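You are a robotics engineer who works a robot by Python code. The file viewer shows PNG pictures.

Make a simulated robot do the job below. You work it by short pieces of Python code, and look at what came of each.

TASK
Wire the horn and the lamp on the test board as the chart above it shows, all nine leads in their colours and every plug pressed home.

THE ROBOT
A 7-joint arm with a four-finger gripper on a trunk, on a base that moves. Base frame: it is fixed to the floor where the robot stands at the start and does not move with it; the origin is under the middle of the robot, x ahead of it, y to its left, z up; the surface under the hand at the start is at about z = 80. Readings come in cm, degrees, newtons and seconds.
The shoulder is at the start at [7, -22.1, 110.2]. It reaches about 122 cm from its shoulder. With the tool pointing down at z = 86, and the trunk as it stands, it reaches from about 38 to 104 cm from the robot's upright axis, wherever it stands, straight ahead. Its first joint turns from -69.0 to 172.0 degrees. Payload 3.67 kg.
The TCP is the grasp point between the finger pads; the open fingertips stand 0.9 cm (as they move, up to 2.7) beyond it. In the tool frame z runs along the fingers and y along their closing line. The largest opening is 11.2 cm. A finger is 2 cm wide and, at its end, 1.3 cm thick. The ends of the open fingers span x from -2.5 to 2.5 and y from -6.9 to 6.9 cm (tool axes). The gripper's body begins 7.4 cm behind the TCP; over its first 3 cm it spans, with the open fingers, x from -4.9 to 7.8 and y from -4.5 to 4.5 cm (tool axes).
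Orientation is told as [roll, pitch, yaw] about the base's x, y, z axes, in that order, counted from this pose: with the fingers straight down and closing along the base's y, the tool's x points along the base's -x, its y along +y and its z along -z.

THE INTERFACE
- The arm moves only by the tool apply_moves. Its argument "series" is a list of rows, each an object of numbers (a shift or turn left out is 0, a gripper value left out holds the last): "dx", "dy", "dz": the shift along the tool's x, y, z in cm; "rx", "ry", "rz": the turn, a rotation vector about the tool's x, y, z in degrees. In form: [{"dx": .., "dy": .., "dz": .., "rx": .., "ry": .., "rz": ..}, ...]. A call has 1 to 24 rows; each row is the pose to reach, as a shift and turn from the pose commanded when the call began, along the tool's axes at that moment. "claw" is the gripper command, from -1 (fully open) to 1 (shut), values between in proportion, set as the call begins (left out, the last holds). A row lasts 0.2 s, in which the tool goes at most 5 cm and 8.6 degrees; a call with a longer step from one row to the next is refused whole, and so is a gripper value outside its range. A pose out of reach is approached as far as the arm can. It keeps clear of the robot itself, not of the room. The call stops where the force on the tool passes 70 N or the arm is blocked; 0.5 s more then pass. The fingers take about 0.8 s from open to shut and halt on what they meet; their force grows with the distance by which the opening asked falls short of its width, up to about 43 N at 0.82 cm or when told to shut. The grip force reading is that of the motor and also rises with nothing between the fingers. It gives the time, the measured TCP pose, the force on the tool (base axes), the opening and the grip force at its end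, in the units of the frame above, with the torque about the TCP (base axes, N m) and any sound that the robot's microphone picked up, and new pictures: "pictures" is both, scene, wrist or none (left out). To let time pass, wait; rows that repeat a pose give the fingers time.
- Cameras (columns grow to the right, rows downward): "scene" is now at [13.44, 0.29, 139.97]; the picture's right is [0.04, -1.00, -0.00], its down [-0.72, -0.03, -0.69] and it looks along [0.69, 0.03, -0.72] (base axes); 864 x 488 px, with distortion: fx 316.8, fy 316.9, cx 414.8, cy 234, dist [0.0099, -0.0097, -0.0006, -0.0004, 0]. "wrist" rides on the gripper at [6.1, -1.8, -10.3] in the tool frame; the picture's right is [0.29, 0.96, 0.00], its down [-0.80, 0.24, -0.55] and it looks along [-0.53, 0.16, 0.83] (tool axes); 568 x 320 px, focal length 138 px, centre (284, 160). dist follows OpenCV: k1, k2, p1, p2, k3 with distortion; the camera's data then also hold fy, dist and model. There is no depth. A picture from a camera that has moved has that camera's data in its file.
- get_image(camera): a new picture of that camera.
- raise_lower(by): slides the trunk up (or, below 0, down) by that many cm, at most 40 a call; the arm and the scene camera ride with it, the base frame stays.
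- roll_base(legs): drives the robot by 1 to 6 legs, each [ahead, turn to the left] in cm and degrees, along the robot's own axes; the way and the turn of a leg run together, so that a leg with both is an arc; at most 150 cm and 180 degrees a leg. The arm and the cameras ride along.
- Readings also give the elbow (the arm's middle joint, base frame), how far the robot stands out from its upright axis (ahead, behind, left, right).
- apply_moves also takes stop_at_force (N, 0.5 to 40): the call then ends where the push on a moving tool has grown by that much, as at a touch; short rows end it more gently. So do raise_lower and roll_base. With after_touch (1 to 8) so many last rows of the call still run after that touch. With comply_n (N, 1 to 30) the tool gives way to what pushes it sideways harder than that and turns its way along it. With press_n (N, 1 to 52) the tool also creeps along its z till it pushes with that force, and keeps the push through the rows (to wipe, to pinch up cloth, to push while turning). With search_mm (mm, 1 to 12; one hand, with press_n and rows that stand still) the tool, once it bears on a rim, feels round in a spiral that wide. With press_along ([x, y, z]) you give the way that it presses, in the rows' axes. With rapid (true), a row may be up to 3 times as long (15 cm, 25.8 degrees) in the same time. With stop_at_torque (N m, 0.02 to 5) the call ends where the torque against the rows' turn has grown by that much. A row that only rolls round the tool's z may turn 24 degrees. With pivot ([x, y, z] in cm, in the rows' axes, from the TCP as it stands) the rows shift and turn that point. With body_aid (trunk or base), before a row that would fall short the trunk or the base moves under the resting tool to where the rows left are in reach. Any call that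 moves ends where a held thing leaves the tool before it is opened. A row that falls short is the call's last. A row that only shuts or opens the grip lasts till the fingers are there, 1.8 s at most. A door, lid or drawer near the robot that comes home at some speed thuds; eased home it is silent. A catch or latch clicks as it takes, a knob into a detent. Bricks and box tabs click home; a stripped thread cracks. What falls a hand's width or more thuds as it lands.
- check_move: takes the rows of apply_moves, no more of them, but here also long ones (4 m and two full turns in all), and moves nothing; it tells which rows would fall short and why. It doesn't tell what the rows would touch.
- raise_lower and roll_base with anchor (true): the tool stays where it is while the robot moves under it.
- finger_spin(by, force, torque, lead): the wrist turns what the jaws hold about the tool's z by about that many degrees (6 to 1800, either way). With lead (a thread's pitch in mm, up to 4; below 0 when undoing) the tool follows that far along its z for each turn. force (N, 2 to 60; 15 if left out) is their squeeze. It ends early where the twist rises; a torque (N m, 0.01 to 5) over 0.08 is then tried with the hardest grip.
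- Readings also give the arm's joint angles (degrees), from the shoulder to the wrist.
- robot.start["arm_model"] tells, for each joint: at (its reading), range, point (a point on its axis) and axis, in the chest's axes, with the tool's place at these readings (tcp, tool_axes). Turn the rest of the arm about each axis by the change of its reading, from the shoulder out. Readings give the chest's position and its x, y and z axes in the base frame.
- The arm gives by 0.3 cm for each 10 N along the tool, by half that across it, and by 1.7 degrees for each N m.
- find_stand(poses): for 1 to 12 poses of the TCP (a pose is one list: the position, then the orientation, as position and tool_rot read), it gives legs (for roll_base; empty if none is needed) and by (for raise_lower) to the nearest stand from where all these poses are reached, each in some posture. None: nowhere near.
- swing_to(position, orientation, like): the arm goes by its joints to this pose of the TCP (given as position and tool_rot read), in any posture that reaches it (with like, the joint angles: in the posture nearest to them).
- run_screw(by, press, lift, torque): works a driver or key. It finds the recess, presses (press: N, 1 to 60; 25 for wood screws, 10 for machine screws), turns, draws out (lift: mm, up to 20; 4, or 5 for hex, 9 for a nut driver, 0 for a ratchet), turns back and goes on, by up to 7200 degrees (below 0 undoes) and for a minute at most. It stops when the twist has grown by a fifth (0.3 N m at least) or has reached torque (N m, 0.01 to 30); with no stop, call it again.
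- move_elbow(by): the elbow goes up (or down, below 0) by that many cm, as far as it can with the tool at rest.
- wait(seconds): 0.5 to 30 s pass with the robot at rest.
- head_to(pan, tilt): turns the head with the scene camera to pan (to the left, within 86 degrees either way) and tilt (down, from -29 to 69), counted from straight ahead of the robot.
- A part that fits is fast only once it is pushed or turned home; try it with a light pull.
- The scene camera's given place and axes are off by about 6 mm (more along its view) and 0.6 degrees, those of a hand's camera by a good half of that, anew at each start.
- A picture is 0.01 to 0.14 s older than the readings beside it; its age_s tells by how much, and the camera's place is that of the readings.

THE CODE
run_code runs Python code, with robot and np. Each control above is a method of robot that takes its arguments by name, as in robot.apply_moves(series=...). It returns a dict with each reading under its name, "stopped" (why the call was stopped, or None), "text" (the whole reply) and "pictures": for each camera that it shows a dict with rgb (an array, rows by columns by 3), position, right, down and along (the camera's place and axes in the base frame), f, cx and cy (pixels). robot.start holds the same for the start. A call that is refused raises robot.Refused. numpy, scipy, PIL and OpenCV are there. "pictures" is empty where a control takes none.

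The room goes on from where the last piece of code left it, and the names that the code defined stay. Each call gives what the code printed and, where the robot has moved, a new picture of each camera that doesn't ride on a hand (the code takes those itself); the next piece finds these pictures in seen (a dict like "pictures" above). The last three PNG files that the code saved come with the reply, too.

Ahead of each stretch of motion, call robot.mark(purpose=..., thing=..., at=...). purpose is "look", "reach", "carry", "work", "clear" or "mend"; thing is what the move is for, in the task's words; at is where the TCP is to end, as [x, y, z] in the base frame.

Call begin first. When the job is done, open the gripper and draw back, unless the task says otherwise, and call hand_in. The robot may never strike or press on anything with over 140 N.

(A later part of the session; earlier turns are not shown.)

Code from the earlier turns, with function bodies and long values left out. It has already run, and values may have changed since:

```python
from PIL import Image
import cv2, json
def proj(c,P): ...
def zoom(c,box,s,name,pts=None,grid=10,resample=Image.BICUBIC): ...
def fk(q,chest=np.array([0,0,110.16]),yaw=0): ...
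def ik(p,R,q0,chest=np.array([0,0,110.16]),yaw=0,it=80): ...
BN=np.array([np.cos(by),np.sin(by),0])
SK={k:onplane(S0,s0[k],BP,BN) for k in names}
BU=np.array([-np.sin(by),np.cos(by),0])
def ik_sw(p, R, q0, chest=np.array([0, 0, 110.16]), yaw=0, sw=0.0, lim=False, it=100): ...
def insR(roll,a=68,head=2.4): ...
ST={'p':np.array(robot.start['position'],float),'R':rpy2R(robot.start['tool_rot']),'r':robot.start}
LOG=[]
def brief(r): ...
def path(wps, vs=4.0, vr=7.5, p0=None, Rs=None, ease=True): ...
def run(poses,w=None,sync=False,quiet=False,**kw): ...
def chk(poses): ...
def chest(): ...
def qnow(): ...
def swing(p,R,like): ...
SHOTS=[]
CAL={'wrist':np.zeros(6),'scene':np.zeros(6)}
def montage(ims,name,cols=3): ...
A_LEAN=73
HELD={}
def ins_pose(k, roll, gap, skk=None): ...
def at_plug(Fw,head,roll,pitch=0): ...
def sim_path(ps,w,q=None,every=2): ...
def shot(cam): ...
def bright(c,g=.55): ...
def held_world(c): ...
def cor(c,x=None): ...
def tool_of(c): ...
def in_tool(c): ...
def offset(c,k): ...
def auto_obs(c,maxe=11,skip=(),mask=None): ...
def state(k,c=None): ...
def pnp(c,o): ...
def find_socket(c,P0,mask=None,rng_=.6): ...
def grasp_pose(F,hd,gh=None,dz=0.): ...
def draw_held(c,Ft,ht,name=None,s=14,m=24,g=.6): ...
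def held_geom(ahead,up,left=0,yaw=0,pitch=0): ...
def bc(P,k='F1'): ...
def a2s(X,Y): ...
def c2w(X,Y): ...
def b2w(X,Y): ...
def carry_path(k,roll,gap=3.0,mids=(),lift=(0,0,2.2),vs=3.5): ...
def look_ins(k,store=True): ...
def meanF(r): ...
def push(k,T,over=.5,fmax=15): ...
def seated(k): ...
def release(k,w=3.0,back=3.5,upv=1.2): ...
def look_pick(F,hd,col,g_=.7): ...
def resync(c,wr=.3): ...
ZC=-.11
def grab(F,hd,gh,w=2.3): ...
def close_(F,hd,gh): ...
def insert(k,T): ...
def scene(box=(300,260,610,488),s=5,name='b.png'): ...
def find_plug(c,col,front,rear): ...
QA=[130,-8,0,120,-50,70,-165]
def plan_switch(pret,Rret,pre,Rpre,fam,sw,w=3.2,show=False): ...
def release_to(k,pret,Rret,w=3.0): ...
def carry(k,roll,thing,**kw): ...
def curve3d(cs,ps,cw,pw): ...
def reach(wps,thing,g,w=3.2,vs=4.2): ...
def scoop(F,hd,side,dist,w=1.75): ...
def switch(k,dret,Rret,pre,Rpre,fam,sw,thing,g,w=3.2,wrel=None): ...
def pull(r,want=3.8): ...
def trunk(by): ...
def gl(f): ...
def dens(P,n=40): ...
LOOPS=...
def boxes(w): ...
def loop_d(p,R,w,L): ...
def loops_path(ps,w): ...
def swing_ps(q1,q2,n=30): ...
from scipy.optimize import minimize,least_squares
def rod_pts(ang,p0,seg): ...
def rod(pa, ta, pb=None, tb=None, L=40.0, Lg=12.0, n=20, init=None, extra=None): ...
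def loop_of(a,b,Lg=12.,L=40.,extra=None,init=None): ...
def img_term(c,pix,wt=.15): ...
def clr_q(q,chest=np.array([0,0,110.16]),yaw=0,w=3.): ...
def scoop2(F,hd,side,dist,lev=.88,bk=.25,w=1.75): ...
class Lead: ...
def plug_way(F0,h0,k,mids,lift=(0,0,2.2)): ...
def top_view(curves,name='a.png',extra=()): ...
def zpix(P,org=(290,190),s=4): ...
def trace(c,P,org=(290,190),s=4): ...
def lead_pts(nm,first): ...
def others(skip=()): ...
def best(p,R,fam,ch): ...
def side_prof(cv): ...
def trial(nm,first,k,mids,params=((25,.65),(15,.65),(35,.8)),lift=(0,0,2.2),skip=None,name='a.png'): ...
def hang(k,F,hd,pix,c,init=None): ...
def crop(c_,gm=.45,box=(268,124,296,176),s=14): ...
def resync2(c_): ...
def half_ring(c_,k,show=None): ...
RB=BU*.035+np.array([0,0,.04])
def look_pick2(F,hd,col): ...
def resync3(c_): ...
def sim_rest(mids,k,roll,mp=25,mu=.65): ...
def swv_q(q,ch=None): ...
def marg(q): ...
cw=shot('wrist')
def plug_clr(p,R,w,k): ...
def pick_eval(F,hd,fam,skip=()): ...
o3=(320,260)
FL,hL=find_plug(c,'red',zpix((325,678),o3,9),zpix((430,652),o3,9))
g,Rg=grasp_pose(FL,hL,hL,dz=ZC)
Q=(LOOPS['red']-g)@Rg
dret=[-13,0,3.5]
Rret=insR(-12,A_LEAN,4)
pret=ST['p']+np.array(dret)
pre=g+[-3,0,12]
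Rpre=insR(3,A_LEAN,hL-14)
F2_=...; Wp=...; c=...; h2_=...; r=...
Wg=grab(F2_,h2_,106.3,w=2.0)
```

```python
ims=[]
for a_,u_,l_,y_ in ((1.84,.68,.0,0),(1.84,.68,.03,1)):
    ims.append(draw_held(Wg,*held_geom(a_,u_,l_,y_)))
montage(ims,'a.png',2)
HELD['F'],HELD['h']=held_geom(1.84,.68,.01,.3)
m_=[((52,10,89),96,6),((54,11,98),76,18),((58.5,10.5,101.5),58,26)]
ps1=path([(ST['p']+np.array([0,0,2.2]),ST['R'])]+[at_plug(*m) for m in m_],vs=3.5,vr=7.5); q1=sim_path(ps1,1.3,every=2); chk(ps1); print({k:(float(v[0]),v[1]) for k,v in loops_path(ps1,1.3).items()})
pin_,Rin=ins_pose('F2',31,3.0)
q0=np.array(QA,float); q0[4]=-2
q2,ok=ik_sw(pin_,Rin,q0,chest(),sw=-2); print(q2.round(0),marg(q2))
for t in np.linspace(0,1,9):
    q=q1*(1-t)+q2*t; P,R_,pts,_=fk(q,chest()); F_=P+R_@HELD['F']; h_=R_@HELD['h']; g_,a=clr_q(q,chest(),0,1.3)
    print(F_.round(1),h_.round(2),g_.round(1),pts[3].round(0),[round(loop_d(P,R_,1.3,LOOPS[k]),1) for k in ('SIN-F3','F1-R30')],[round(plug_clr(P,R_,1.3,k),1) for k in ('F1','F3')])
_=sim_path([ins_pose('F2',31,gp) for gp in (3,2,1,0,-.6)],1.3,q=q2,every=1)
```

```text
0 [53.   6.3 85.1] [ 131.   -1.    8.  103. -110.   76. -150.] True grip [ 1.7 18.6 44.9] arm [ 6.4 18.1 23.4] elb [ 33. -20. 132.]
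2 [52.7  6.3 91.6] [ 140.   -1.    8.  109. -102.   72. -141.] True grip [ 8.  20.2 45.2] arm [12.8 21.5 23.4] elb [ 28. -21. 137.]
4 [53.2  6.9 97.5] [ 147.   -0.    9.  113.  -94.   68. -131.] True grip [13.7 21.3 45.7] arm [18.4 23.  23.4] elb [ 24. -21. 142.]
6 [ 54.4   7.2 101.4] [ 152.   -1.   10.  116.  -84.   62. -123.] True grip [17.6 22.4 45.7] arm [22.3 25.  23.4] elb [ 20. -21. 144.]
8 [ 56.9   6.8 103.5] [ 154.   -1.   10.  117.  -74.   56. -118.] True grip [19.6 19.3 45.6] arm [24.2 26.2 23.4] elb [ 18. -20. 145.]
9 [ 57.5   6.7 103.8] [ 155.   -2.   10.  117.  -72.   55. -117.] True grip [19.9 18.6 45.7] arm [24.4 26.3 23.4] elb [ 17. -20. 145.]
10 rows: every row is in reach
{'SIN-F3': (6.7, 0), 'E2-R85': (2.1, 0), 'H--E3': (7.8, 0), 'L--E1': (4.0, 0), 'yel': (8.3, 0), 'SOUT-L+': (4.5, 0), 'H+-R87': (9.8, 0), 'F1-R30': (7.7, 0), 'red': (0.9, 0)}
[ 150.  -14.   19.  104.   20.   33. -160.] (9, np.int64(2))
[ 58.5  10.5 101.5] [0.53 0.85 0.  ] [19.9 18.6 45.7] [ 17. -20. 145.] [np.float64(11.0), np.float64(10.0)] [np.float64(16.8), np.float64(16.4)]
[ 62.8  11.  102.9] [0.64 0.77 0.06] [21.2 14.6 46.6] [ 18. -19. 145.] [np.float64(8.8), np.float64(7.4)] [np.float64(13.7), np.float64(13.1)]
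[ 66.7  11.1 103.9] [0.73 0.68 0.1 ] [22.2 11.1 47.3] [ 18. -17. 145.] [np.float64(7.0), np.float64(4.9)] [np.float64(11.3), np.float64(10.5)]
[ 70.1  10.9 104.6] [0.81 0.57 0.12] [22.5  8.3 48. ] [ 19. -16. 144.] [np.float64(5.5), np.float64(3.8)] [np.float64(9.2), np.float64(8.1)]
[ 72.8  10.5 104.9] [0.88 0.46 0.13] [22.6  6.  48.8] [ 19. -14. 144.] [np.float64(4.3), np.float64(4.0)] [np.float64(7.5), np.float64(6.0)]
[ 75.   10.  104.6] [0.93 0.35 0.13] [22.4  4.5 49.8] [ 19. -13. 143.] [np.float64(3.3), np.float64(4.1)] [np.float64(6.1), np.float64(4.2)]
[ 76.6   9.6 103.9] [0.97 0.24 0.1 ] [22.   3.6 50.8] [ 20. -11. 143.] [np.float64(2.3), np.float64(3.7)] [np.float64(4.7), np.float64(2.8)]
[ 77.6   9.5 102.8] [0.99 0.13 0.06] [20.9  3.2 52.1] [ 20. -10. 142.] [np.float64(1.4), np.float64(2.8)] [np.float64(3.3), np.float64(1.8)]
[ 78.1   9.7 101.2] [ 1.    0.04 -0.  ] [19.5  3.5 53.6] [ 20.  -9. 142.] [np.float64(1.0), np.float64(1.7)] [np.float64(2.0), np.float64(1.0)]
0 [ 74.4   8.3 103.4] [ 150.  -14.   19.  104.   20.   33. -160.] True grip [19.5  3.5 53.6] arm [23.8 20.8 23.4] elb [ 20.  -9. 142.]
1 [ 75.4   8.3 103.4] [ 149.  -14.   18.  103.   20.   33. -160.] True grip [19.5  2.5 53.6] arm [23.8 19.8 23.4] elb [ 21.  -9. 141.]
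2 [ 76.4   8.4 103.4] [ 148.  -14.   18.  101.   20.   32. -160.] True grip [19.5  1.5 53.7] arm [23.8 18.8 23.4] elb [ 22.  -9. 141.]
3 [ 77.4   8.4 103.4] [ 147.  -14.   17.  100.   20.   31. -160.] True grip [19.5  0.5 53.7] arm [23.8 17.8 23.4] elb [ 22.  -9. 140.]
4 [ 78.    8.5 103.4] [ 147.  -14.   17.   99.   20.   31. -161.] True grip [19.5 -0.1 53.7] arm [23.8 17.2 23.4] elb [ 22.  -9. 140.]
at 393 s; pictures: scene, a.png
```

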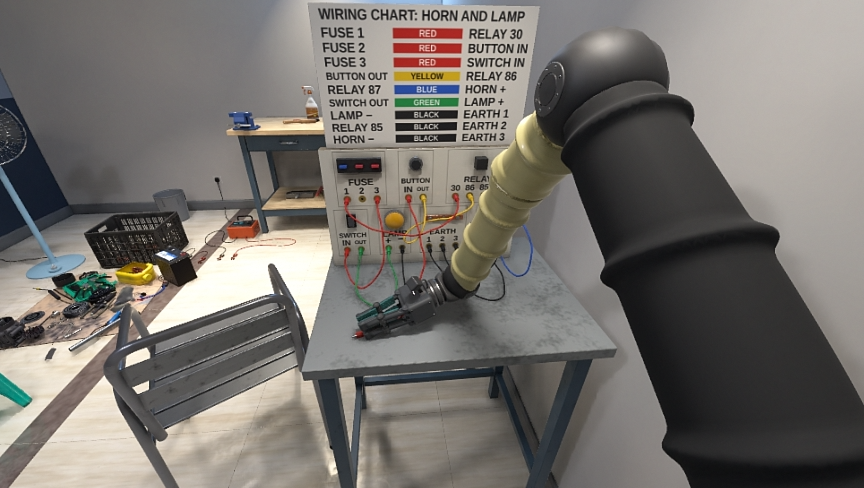

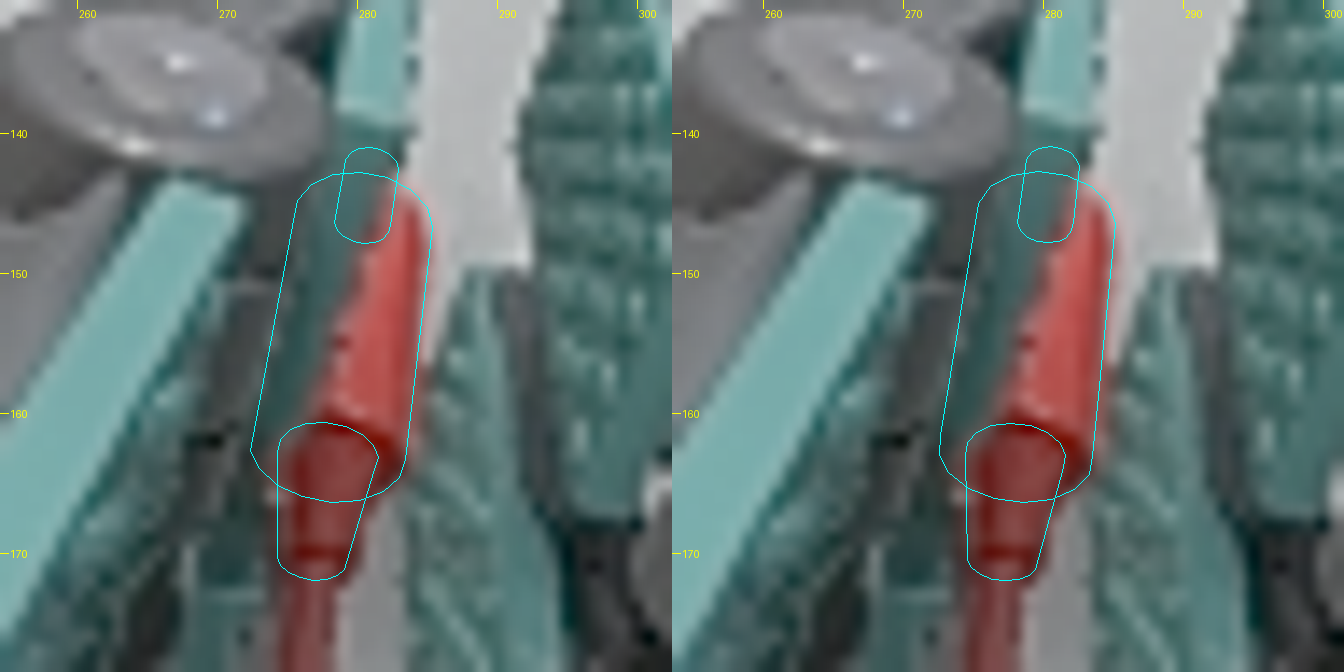

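```python
HELD['F'],HELD['h']=held_geom(1.86,.66,.0,0)
FB=np.array([SK['F2']+BU*a-BN*b+[0,0,z] for a in np.linspace(-6.5,6.5,14) for b in (1,2,3) for z in (6.3,7.5,9,10.5)])
m_=[((52,10,89),96,6),((54.5,11,97.5),76,18),((60,11,100.5),54,27),((65.5,10.8,101),38,31)]
ps1=path([(ST['p']+np.array([0,0,2.2]),ST['R'])]+[at_plug(*m) for m in m_],vs=3.5,vr=7.5); q1=sim_path(ps1,1.3,every=2); ck=chk(ps1); print({k:(float(v[0]),v[1]) for k,v in loops_path(ps1,1.3).items()})
pin_,Rin=ins_pose('F2',31,3.0)
q2,ok=ik_sw(pin_,Rin,q2,chest(),sw=-2); print(q2.round(0),marg(q2))
for t in np.linspace(0,1,9):
    q=q1*(1-t)+q2*t; P,R_,pts,_=fk(q,chest()); F_=P+R_@HELD['F']; h_=R_@HELD['h']; g_,a=clr_q(q,chest(),0,1.3)
    print(F_.round(1),h_.round(2),g_.round(1),'fuse box',round(loop_d(P,R_,1.3,FB),1),[round(float(loop_d(P,R_,1.3,LOOPS[k])),1) for k in ('SIN-F3','F1-R30')],[round(float(plug_clr(P,R_,1.3,k)),1) for k in ('F1','F3')])
print('seated: fuse box',loop_d(*ins_pose('F2',31,0),2.0,FB))
```

```text
0 [53.   6.3 85.2] [ 132.   -1.    8.  103. -110.   76. -150.] True grip [ 1.9 18.6 44.9] arm [ 6.5 18.1 23.4] elb [ 33. -20. 132.]
2 [52.7  6.3 92.2] [ 140.   -1.    8.  110. -101.   72. -140.] True grip [ 8.6 20.3 45.3] arm [13.4 21.8 23.4] elb [ 28. -21. 138.]
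4 [53.7  7.  98.3] [ 148.   -1.    9.  114.  -92.   67. -129.] True grip [14.5 21.2 45.7] arm [19.2 23.1 23.4] elb [ 23. -21. 142.]
6 [ 55.6   7.2 101.3] [ 152.   -1.   10.  116.  -80.   60. -122.] True grip [17.5 21.3 45.7] arm [22.  25.2 23.4] elb [ 20. -21. 144.]
8 [ 58.8   7.3 102.8] [ 154.   -2.   11.  117.  -67.   53. -119.] True grip [18.9 17.7 46.4] arm [23.3 26.6 23.4] elb [ 18. -19. 145.]
10 [ 62.5   7.4 103.2] [ 154.   -6.   12.  117.  -50.   48. -120.] True grip [19.2 14.1 47.1] arm [23.5 26.3 23.4] elb [ 18. -16. 145.]
11 [ 63.3   7.4 103.2] [ 154.   -7.   12.  116.  -47.   47. -120.] True grip [19.3 13.4 47.3] arm [23.5 26.  23.4] elb [ 18. -15. 145.]
12 rows: every row is in reach
{'SIN-F3': (6.7, 11), 'E2-R85': (2.2, 0), 'H--E3': (7.9, 0), 'L--E1': (4.2, 0), 'yel': (8.3, 0), 'SOUT-L+': (4.6, 0), 'H+-R87': (9.8, 0), 'F1-R30': (4.5, 11), 'red': (1.0, 0)}
[ 150.  -14.   18.  104.   19.   33. -159.] (9, np.int64(2))
[ 65.5  10.8 101. ] [ 0.79  0.62 -0.  ] [19.3 13.4 47.3] fuse box 11.3 [6.7, 4.5] [11.6, 10.1]
[ 68.1  10.7 101.8] [0.84 0.54 0.03] [20.  11.  47.9] fuse box 9.0 [5.5, 3.0] [10.2, 8.3]
[ 70.4  10.5 102.4] [0.88 0.47 0.05] [20.6  9.  48.5] fuse box 7.0 [4.4, 1.8] [9.0, 6.8]
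[ 72.4  10.2 102.8] [0.92 0.39 0.07] [20.9  7.4 49.1] fuse box 5.3 [3.5, 2.1] [7.6, 5.5]
[ 74.1  10.  102.9] [0.95 0.32 0.07] [21.1  6.1 49.8] fuse box 4.0 [2.8, 2.6] [6.2, 4.2]
[ 75.5   9.7 102.8] [0.97 0.24 0.07] [21.   4.9 50.6] fuse box 3.0 [2.1, 2.8] [5.0, 3.2]
[ 76.7   9.6 102.5] [0.98 0.17 0.05] [20.7  4.1 51.5] fuse box 2.1 [1.5, 2.6] [3.9, 2.2]
[ 77.5   9.6 102. ] [0.99 0.1  0.03] [20.2  3.8 52.4] fuse box 1.5 [1.2, 2.2] [2.9, 1.5]
[ 78.1   9.8 101.2] [ 1.    0.04 -0.  ] [19.5  3.5 53.5] fuse box 1.7 [1.0, 1.7] [2.0, 1.0]
seated: fuse box 0.7405649992267141
at 393 s; pictures: scene
```

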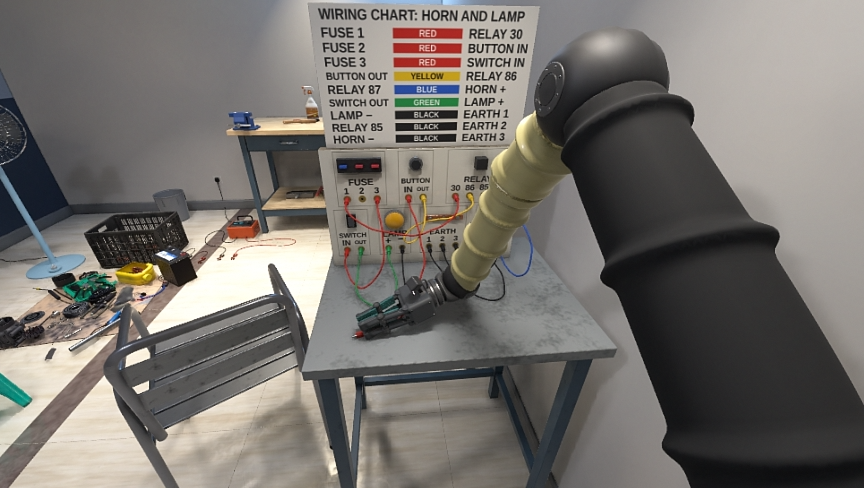

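```python
robot.mark(purpose='carry',thing='last red lead, left plug to FUSE 2',at=pin_.tolist())
r=run(ps1)
if not r['stopped']:
    q1=qnow(); sp=swing_ps(q1,q2); m1=min(loop_d(P,R_,1.3,FB) for P,R_ in sp); m2=min(plug_clr(P,R_,1.3,k) for P,R_ in sp for k in ('F1','F3')); print('clear',round(m1,1),round(m2,1))
    if m1>1.1 and m2>.6:
        r=swing(pin_,Rin,q2)
        Wc,T=look_ins('F2'); d_=half_ring(Wc,'F2')-RB; print('T',T.round(2),'d_',d_.round(2))
c=scene(box=(300,140,620,380),s=4)
```

```text
t 396.1 pos [63.11, 7.37, 103.09] rot [-64.5, 55.0, 158.6] F [-0.3, -0.1, -1.0] T [-0.01, -0.03, 0.02] w 1.32 gf 42.9 
  q [154.1, -6.8, 11.7, 116.5, -47.2, 47.6, -120.0] elbow [17.61, -15.1, 144.89] chest [-15.03, -0.03, 100.03] stopped: None
  > joints allow a turn about the tool's z of: [360.0, -20.0]
  > stops so far: 1
  err [-0.23 -0.08 -0.09] [ 0.26 -0.04  0.27]
clear 1.4 1.0
Traceback (most recent call last):
  File "code220", line 6, in <module>
    r=swing(pin_,Rin,q2)
  File "code14", line 54, in swing
    r=robot.swing_to(position=[float(x) for x in p],orientation=[float(x) for x in R2rpy(R)],like=[float(x) for x in like]); ST['r']=r; LOG.append(r)
Refused: it found no way there; nothing moved
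at 396 s; pictures: scene
```

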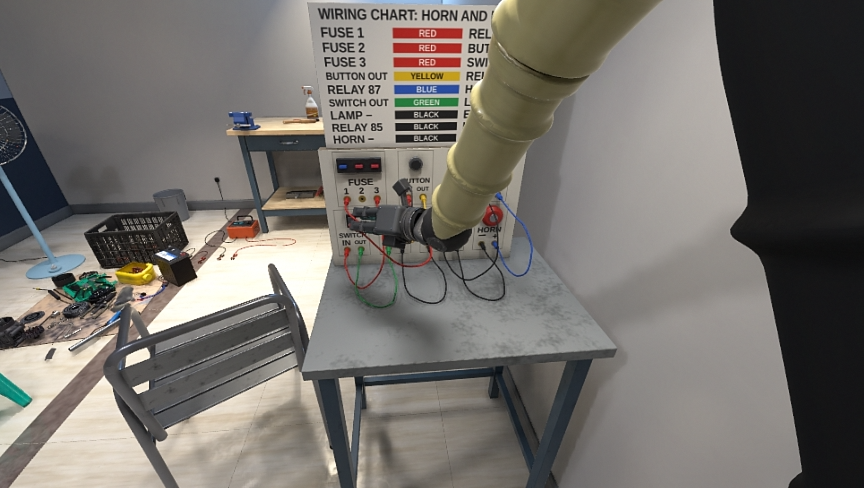

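```python
ps=path([(pin_-BN*1.5+[0,0,.3],Rin),(pin_,Rin)],vs=3.2); ck=chk(ps+[ins_pose('F2',31,-.6)]); print({k:v for k,v in ck.items() if k not in('text','pictures')})
cs=shot('scene'); Hc=cs['position']-chest(); print('cam rel',Hc.round(1))
def headd(q,ch):
    pts=fk(q,ch)[2]; S,E=pts[1],pts[3]; H=ch+np.array([5,0,30.]); u=(E-S)/np.linalg.norm(E-S); d=H-S; return np.linalg.norm(d-(d@u)*u)
hs=[(round(headd(np.array(r['joint angles'],float),np.array(r['chest position'])),1),r['time']) for r in LOG if 'joint angles' in r]; print(sorted(hs)[:6],'planned',headd(q2,chest()))
for dz in (0,8,15):
  ch=chest()+[0,0,dz]
  for roll in (31,34,37):
    out=[]
    for sw in (-4,0,3,6,9):
        q,ok=ik_sw(*ins_pose('F2',roll,3),q2,ch,sw=sw); out.append((sw,round(q[1]),round(q[6]),round(float(headd(q,ch)),1)))
    print(dz,roll,out)
```

```text
8 rows: every row is in reach
{'stopped': None, 'every row is in reach': ''}
cam rel [14.6 -0.5 32.7]
[(np.float64(22.3), 162.4), (np.float64(22.3), 182.3), (np.float64(22.4), 180.7), (np.float64(22.6), 161.0), (np.float64(22.7), 171.3), (np.float64(23.1), 168.4)] planned 24.01104201623262
0 31 [(-4, -15, -157, 23.4), (0, -12, -162, 24.6), (3, -10, -166, 25.5), (6, -8, -170, 26.4), (9, -6, -174, 27.3)]
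0 34 [(-4, -15, -152, 23.5), (0, -12, -158, 24.7), (3, -10, -162, 25.6), (6, -8, -165, 26.5), (9, -6, -169, 27.4)]
0 37 [(-4, -15, -147, 23.6), (0, -12, -153, 24.8), (3, -10, -157, 25.7), (6, -8, -161, 26.6), (9, -6, -165, 27.5)]
8 31 [(-4, -17, -153, 25.2), (0, -14, -158, 26.3), (3, -12, -162, 27.1), (6, -10, -165, 27.9), (9, -8, -169, 28.7)]
8 34 [(-4, -17, -149, 25.4), (0, -14, -154, 26.4), (3, -12, -158, 27.2), (6, -10, -161, 28.0), (9, -8, -165, 28.8)]
8 37 [(-4, -17, -145, 25.5), (0, -14, -150, 26.5), (3, -12, -153, 27.3), (6, -10, -157, 28.1), (9, -8, -160, 28.9)]
15 31 [(-4, -19, -151, 27.1), (0, -16, -156, 28.0), (3, -14, -159, 28.7), (6, -12, -162, 29.4), (9, -10, -165, 30.1)]
15 34 [(-4, -19, -148, 27.2), (0, -16, -152, 28.2), (3, -14, -155, 28.8), (6, -12, -158, 29.5), (9, -10, -162, 30.2)]
15 37 [(-4, -19, -144, 27.4), (0, -16, -148, 28.3), (3, -14, -151, 29.0), (6, -12, -154, 29.7), (9, -9, -158, 30.4)]
at 396 s; pictures: scene
```

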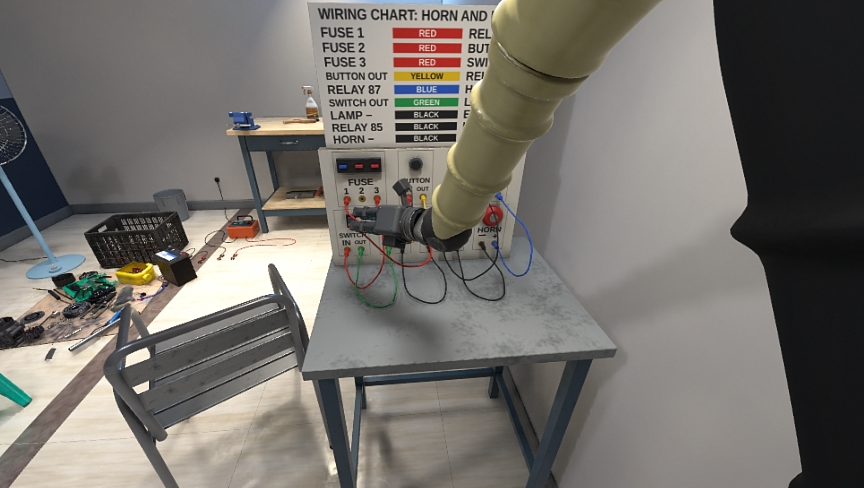

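```python
p6,R6=ins_pose('F2',32,6.0); p6=p6+[0,0,.5]; pin_,Rin=ins_pose('F2',32,3.0)
q2,ok=ik_sw(p6,R6,q2,chest(),sw=0); print(q2.round(0),marg(q2))
sp=swing_ps(qnow(),q2); print([round(float(x),1) for x in (min(loop_d(P,R_,1.3,FB) for P,R_ in sp),min(plug_clr(P,R_,1.3,k) for P,R_ in sp for k in ('F1','F3')))],{k:float(v[0]) for k,v in loops_path(sp,1.3).items()})
ps=path([(pin_,Rin)],vs=2,p0=p6,Rs=R6); _=sim_path(ps+[ins_pose('F2',32,-.6)],1.3,q=q2,every=1)
try:
    r=swing(p6,R6,q2)
    if not r['stopped']:
        ck=chk(ps+[ins_pose('F2',32,-.6)])
        if 'every row' in ck['text']:
            r=run(ps); Wc,T=look_ins('F2'); d_=half_ring(Wc,'F2')-RB; print('T',T.round(2),'d_',d_.round(2))
except robot.Refused as e: print('refused',e)
c=scene(box=(300,140,620,380),s=4)
```

```text
[ 152.  -12.   21.  108.   21.   36. -161.] (11, np.int64(2))
[3.6, 3.5] {'SIN-F3': 2.2, 'E2-R85': 24.4, 'H--E3': 26.0, 'L--E1': 17.4, 'yel': 8.4, 'SOUT-L+': 15.3, 'H+-R87': 27.6, 'F1-R30': 1.5, 'red': 8.7}
0 [ 72.2   8.2 103.7] [ 151.  -12.   21.  107.   21.   35. -161.] True grip [19.8  5.1 53.3] arm [24.  22.9 23.3] elb [ 20. -10. 143.]
1 [ 73.8   8.2 103.5] [ 149.  -12.   20.  105.   20.   35. -161.] True grip [19.5  4.1 53.4] arm [23.8 21.4 23.3] elb [ 21. -10. 142.]
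2 [ 74.4   8.2 103.4] [ 149.  -12.   20.  104.   20.   34. -161.] True grip [19.4  3.5 53.4] arm [23.7 20.8 23.3] elb [ 21. -10. 142.]
3 [ 78.    8.4 103.4] [ 146.  -12.   19.   99.   20.   32. -162.] True grip [19.5 -0.1 53.6] arm [23.7 17.2 23.3] elb [ 23. -10. 140.]
t 398.7 pos [71.23, 8.16, 103.82] rot [-64.9, 54.0, 122.6] F [0.4, -0.9, -0.7] T [-0.05, 0.01, 0.04] w 1.32 gf 42.9 
  q [152.0, -12.2, 20.6, 108.3, 20.2, 35.4, -159.7] elbow [18.81, -9.9, 142.74] chest [-15.13, -0.02, 99.95] stopped: None
  > stops so far: 1
4 rows: every row is in reach
t 399.6 pos [74.33, 8.36, 103.26] rot [-64.8, 54.0, 122.7] F [-0.4, 0.3, -1.2] T [-0.01, 0.01, 0.03] w 1.32 gf 43.0 
  q [149.0, -12.2, 19.6, 104.1, 19.5, 34.0, -160.3] elbow [20.88, -9.85, 141.34] chest [-15.11, -0.02, 99.96] stopped: None
  > joints allow a turn about the tool's z of: [360.0, 0.0]
  > stops so far: 1
  err [-0.04  0.11 -0.11] [0.12 0.17 0.2 ]

F2 tip: gap 2.25  left 0.09  up 0.04  axis: left 0.3 up -0.1 deg
F2 ring offset left,up [-0.09  0.26] rms 12.4
T [-2.25 -0.01  0.04] d_ [ 0.01 -0.12  0.22]
at 400 s; pictures: scene, a.png, b.png
```

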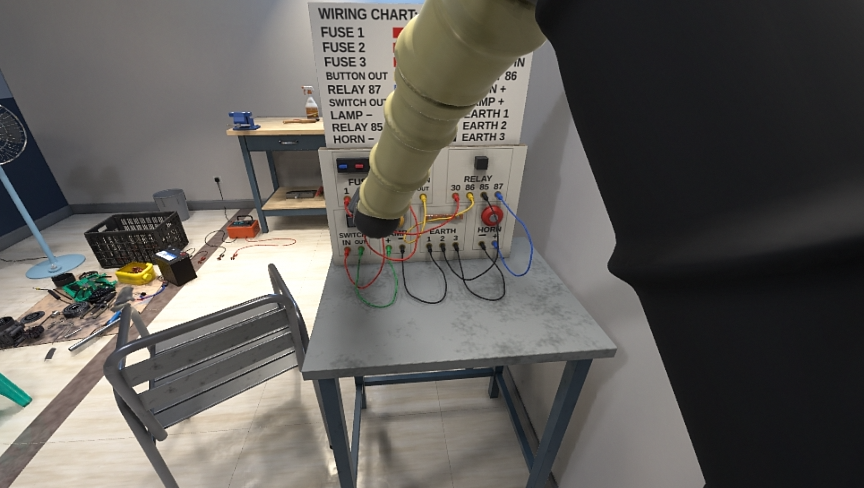

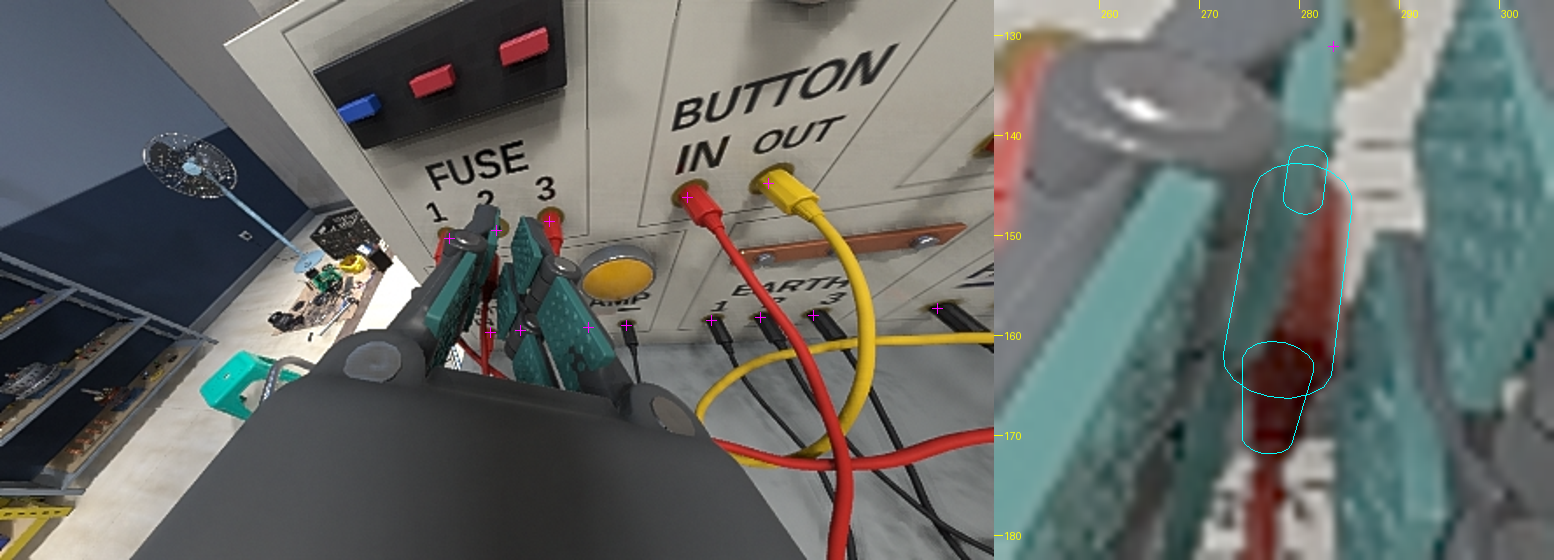

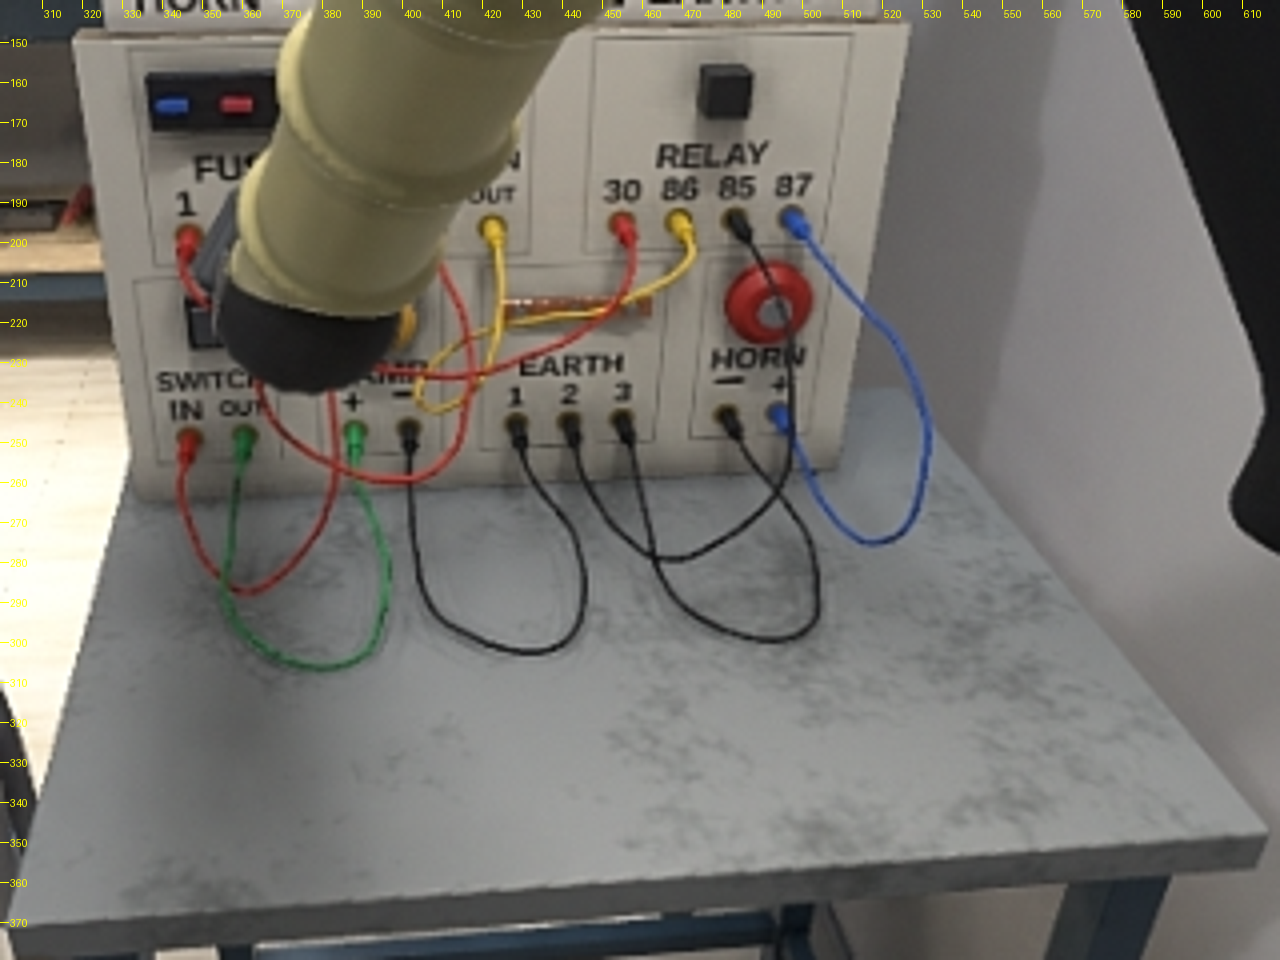

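```python
def rect(c_,y0,y1,z0,z1,s=20):
    a=np.arange(y0,y1,-1/s); b=np.arange(z0,z1,-1/s); A,B=np.meshgrid(a,b)
    P=SK['F2']+A[...,None]*BU+B[...,None]*np.array([0,0,1.]); uv=proj(cor(c_),P.reshape(-1,3)).reshape(A.shape+(2,)).astype(np.float32)
    return cv2.remap(c_['rgb'],uv[...,0],uv[...,1],cv2.INTER_CUBIC)
pnp(cw,auto_obs(cw,maxe=12))
A_=rect(cw,8,-22,9,-16,25); B_=rect(Wc,8,-22,9,-16,25)
Image.fromarray(np.hstack([A_,B_])).save('a.png')
```

```text
at 400 s; pictures: a.png
```

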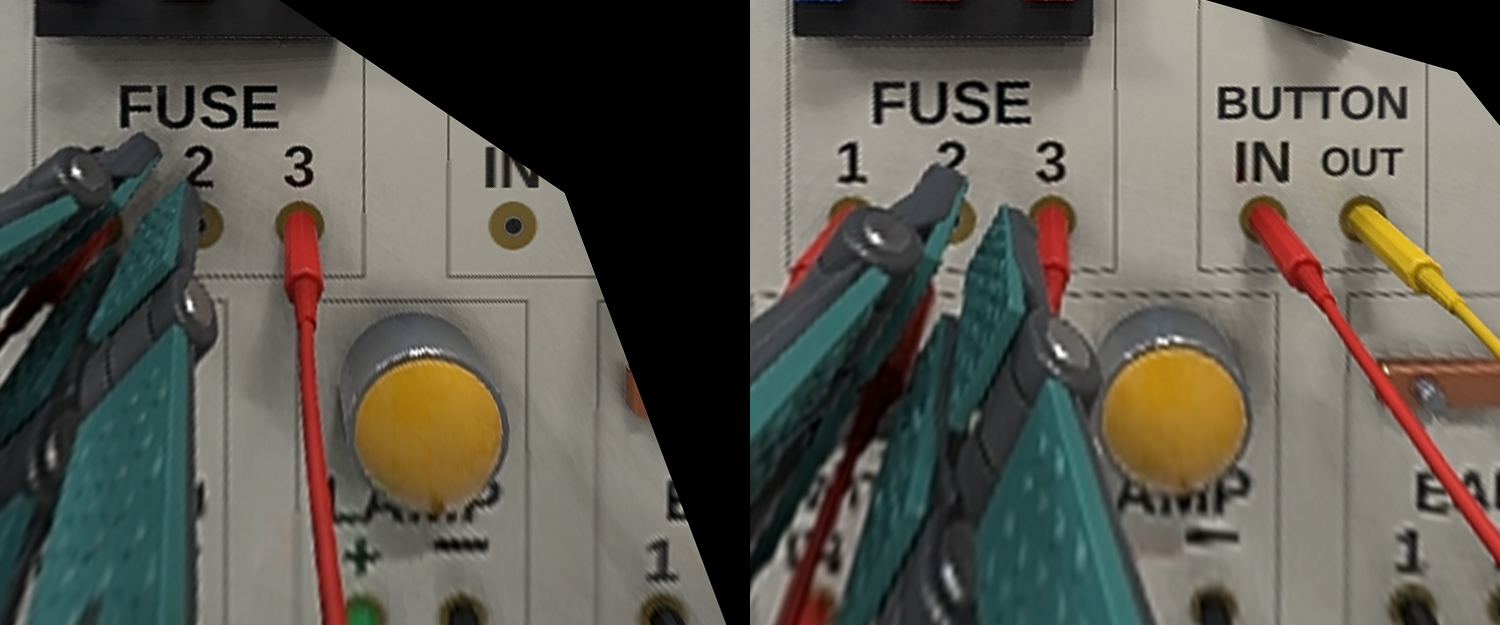

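```python
def patch(c_,ctr,hw,s=25):
    return cv2.cvtColor(rect(c_,ctr[0]+hw[0],ctr[0]-hw[0],ctr[1]+hw[1],ctr[1]-hw[1],s),cv2.COLOR_RGB2GRAY).astype(np.float32)
PAT={'FU':((1.7,4.7),(1.9,1.15)),'SE':((-1.7,4.7),(1.9,1.15)),'1':((4,2.4),(.9,1.1)),'3':((-4,2.4),(.9,1.1)),'BUT':((-12.5,4.7),(2.1,1.)),'TON':((-16.4,4.7),(2.1,1.)),'IN':((-12.5,2.4),(1.4,1.1)),'OUT':((-16.5,2.4),(1.9,.9)),'E1':((-18.5,-13.3),(.9,1.2))}
refs=[s for s in SHOTS if s['cam']=='wrist' and 'e' in s and s is not Wc]
obs=[]
for nm,(ct,hw) in PAT.items():
    P0=SK['F2']+ct[0]*BU+np.array([0,0,ct[1]]); B=cv2.GaussianBlur(patch(Wc,ct,(hw[0]+.6,hw[1]+.6)),(0,0),1.5); sh=[]
    for s in refs:
        cc=cor(s); d=P0-cc['position']
        if d@cc['along']<3 or np.linalg.norm(d)>26: continue
        u=proj(cc,[P0])[0]
        if not(15<u[0]<553 and 15<u[1]<305): continue
        A=cv2.GaussianBlur(patch(s,ct,hw),(0,0),1.5); M=cv2.matchTemplate(B,A,cv2.TM_CCOEFF_NORMED); _,mx,_,(ix,iy)=cv2.minMaxLoc(M)
        if mx<.93 or not(0<ix<M.shape[1]-1 and 0<iy<M.shape[0]-1): continue
        fx=ix+.5*(M[iy,ix-1]-M[iy,ix+1])/(M[iy,ix-1]-2*mx+M[iy,ix+1]); fy=iy+.5*(M[iy-1,ix]-M[iy+1,ix])/(M[iy-1,ix]-2*mx+M[iy+1,ix])
        sh.append((-(fx/25-.6),-(fy/25-.6)))
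    if sh:
        sh=np.array(sh); m=np.median(sh,0); print(nm,len(sh),m.round(3),sh.std(0).round(3))
        obs.append((P0,proj(cor(Wc),[P0+m[0]*BU+np.array([0,0,m[1]])])[0]))
def res(e):
    d=proj(cor(Wc,CAL['wrist']+e),[p for p,_ in obs])-np.array([u for _,u in obs]); return np.r_[d.ravel()/.2,e[:3]/.25,e[3:]/np.radians(.4)]
f=least_squares(res,np.zeros(6),loss='soft_l1',f_scale=2,x_scale=[.1]*3+[.003]*3); print(f.x[:3].round(2),np.degrees(f.x[3:]).round(2),(f.fun[:-6]*.2).round(2))
W2=dict(Wc,e=f.x); T2=offset(W2,'F2'); d2=half_ring(W2,'F2')-RB; print('T2',T2.round(2),'d2',d2.round(2),'old',(T-d_).round(2))
```

```text
FU 5 [-0.06  0.17] [0.03 0.01]
SE 5 [-0.05  0.18] [0.02 0.01]
1 5 [-0.06  0.19] [0.01 0.01]
3 8 [-0.04  0.19] [0.02 0.01]
BUT 7 [-0.02  0.18] [0.02 0.02]
TON 9 [-0.    0.19] [0.04 0.01]
IN 8 [-0.02  0.2 ] [0.01 0.01]
OUT 6 [-0.    0.21] [0.01 0.01]
E1 1 [0.01 0.27] [0. 0.]
[0.   0.13 0.09] [-0.04 -0.03  0.04] [-0.02 -0.03 -0.02 -0.    0.06  0.04  0.01  0.02 -0.   -0.06  0.05 -0.05  0.    0.   -0.09  0.13  0.02 -0.02]
F2 tip: gap 2.30  left 0.13  up -0.12  axis: left 0.3 up -0.2 deg
F2 ring offset left,up [-0.02  0.08] rms 12.9
T2 [-2.3   0.03 -0.12] d2 [ 0.   -0.05  0.04] old [-2.25  0.11 -0.18]
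at 400 s; pictures: none, as the robot has not moved
```

```python
ok=insert('F2',T2-.4*d2); brief(ST['r'])
cz=SHOTS[-1]; zoom(bright(cz,.8),(0,0,568,320),2.5,'b.png',grid=0)
```

```text
t 402.9 pos [77.48, 8.31, 103.52] rot [-64.6, 53.8, 123.2] F [-3.7, -0.9, 0.8] T [0.03, 0.02, 0.11] w 1.31 gf 42.7 
  q [146.7, -12.1, 18.4, 99.7, 18.8, 31.4, -160.6] elbow [22.88, -10.01, 140.54] chest [-15.13, -0.02, 99.99] stopped: stopped in row 14: the force on the tool changed by as much as was asked; the commanded pose now lies on the row's line, as far along as the tool got
  > joints allow a turn about the tool's z of: [360.0, 0.0]
  > heard: snap
  > stops so far: 1
  > stopped in row 14: the force on the tool changed by as much as was asked; the commanded pose now lies on the row's line, as far along as the tool got
  err [-0.39  0.07  0.02] [0.23 0.37 0.53]
pull N 3.7 [] None

F2 tip: gap -0.69  left -0.05  up 0.05  axis: left 0.2 up -0.0 deg
socket from finger corner: ahead,left,up [1.87 0.02 0.59]
SEATED
t 403.8 pos [77.46, 8.32, 103.5] rot [-65.0, 53.9, 122.5] F [3.4, 1.2, 1.4] T [0.07, -0.16, 0.01] w 1.31 gf 42.8 
  q [146.7, -12.3, 18.3, 99.9, 19.0, 31.9, -160.5] elbow [22.64, -10.06, 140.42] chest [-15.09, -0.03, 99.99] stopped: None
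  > mean force: [3.66, 1.42, 1.77]
  > joints allow a turn about the tool's z of: [360.0, 0.0]
  > stops so far: 1
at 404 s; pictures: scene, a.png, b.png
```

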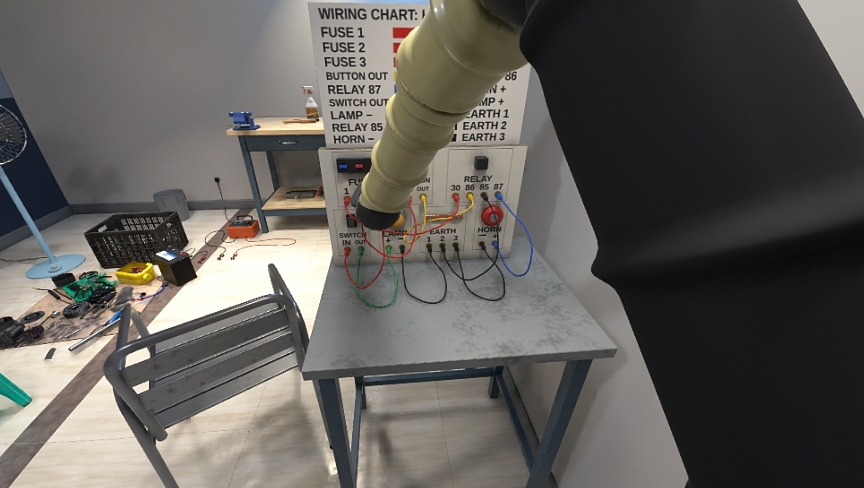

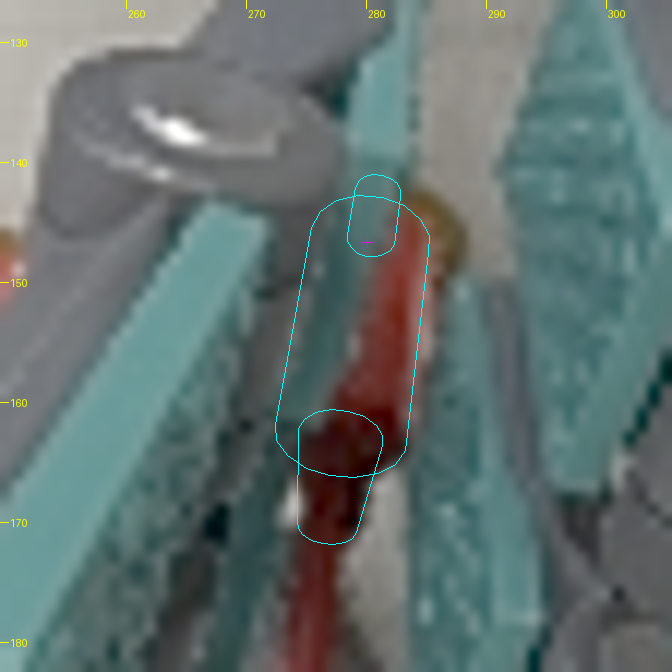

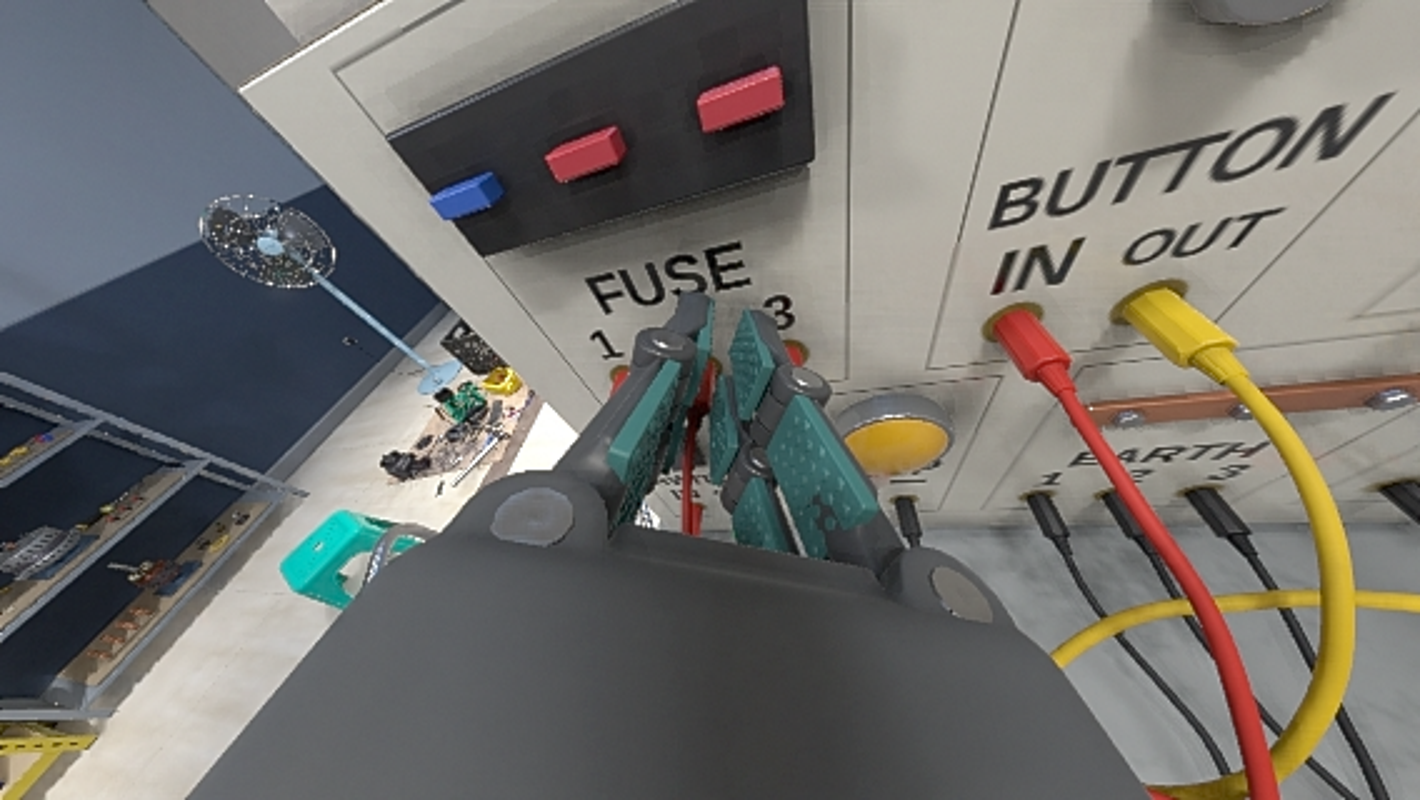

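```python
LOOPS['red']=dens(loop_of('F2','BIN',Lg=9.5,L=40.2)); print(LOOPS['red'][::4].round(0).tolist())
p0=ST['p'].copy(); R=ST['R']; upv=np.array([0,0,1.])
pa=p0+np.array([-10,-.3,4.2]); Ra=insR(38,A_LEAN,6)
psA=[(p0,R)]+path([(p0-BN*2.4+upv*.9,R),(pa,Ra)],vs=3.6); q=sim_path(psA,2.0,every=2); chk(psA)
print([round(float(x),1) for x in (min(loop_d(P,R_,2.0,FB) for P,R_ in psA),min(plug_clr(P,R_,2.0,k) for P,R_ in psA for k in ('F1','F3')))])
pe=np.array([46,-22,100.]); Re=insR(25,A_LEAN,45)
psB=path([(np.array([57,-2,108.]),insR(38,A_LEAN,22)),(pe,Re)],vs=4.3,p0=pa,Rs=Ra); q=sim_path(psB,9,q=q,every=1); print({k:float(v[0]) for k,v in loops_path(psB,9).items()})
P,R_,pts,_=fk(q,chest()); print(proj(cor(cs),[P,pts[5],(pts[5]+pts[3])/2,pts[3]]).round(0)); chk(psA+psB)
```

```text
[[78.0, 10.0, 101.0], [74.0, 10.0, 100.0], [71.0, 10.0, 97.0], [68.0, 9.0, 94.0], [66.0, 6.0, 91.0], [66.0, 2.0, 90.0], [67.0, -1.0, 92.0], [69.0, -3.0, 95.0], [72.0, -3.0, 98.0], [75.0, -3.0, 100.0]]
0 [ 77.4   8.3 103.4] [ 147.  -12.   19.  100.   18.   31. -161.] True grip [19.3  0.5 53.3] arm [23.8 17.7 23.3] elb [ 23. -10. 140.]
2 [ 73.2   8.1 105.1] [ 151.  -10.   21.  106.   18.   33. -159.] True grip [21.   3.4 53. ] arm [25.4 21.9 23.3] elb [ 20. -12. 143.]
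4 [ 68.3   8.  107.2] [ 155.   -6.   24.  112.   16.   36. -157.] True grip [23.1  7.4 52.2] arm [27.2 26.7 23.3] elb [ 17. -15. 145.]
5 [ 67.4   8.  107.6] [ 156.   -5.   25.  113.   16.   36. -157.] True grip [23.5  8.3 52. ] arm [27.5 27.6 23.3] elb [ 16. -16. 146.]
6 rows: every row is in reach
[0.6, 0.2]
0 [ 65.7   6.6 107.8] [ 156.   -2.   25.  116.   11.   37. -157.] True grip [21.5 10.7 50.2] arm [27.7 29.4 23.3] elb [ 16. -19. 146.]
1 [ 62.6   4.  107.9] [ 157.    5.   26.  121.    4.   37. -157.] True grip [21.7 13.8 46.9] arm [27.8 31.7 20.7] elb [ 15. -25. 147.]
2 [ 59.7   1.2 108. ] [ 158.   12.   25.  126.   -4.   36. -158.] True grip [21.7 15.7 43.3] arm [27.9 34.1 14.4] elb [ 14. -31. 146.]
3 [ 57.1  -1.9 108. ] [ 159.   19.   24.  129.  -12.   34. -159.] True grip [21.7 17.9 39.6] arm [27.9 35.6  7.5] elb [ 13. -38. 145.]
4 [ 54.7  -5.1 107.7] [ 161.   26.   22.  132.  -20.   31. -161.] True grip [21.6 20.3 35.9] arm [27.6 36.6  1.7] elb [ 11. -44. 143.]
5 [ 52.5  -8.4 106.9] [ 162.   33.   20.  134.  -28.   28. -163.] True grip [20.8 22.9 32.2] arm [26.9 37.8 -4.2] elb [  9. -50. 141.]
6 [ 50.6 -11.6 105.6] [ 163.   41.   18.  136.  -37.   23. -165.] True grip [19.7 24.  28.6] arm [ 25.7  39.2 -10.1] elb [  7. -56. 137.]
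7 [ 48.9 -14.9 104. ] [ 164.   50.   16.  137.  -45.   16. -167.] True grip [18.3 25.2 25. ] arm [ 24.3  40.6 -16. ] elb [  5. -61. 132.]
8 [ 47.4 -18.2 102.3] [ 165.   61.   15.  137.  -54.    7. -169.] True grip [16.6 26.6 21.5] arm [ 22.7  42.1 -21.8] elb [  2. -67. 124.]
9 [ 46.4 -20.8 100.7] [ 164.   73.   18.  136.  -60.   -4. -171.] True grip [15.1 27.1 18.8] arm [ 21.3  43.4 -25.9] elb [ -0. -71. 115.]
10 [ 46. -22. 100.] [ 161.   78.   23.  136.  -63.  -10. -172.] True grip [14.5 27.2 17.6] arm [ 20.7  44.  -27.3] elb [ -1. -73. 110.]
{'SIN-F3': 4.5, 'E2-R85': 15.7, 'H--E3': 18.7, 'L--E1': 18.8, 'yel': 8.1, 'SOUT-L+': 17.9, 'H+-R87': 15.5, 'F1-R30': 3.7, 'red': 7.3}
[[   522.    274.]
 [   684.    291.]
 [   957.    367.]
 [-17862.  -4622.]]
17 rows: every row is in reach
at 404 s; pictures: scene
```

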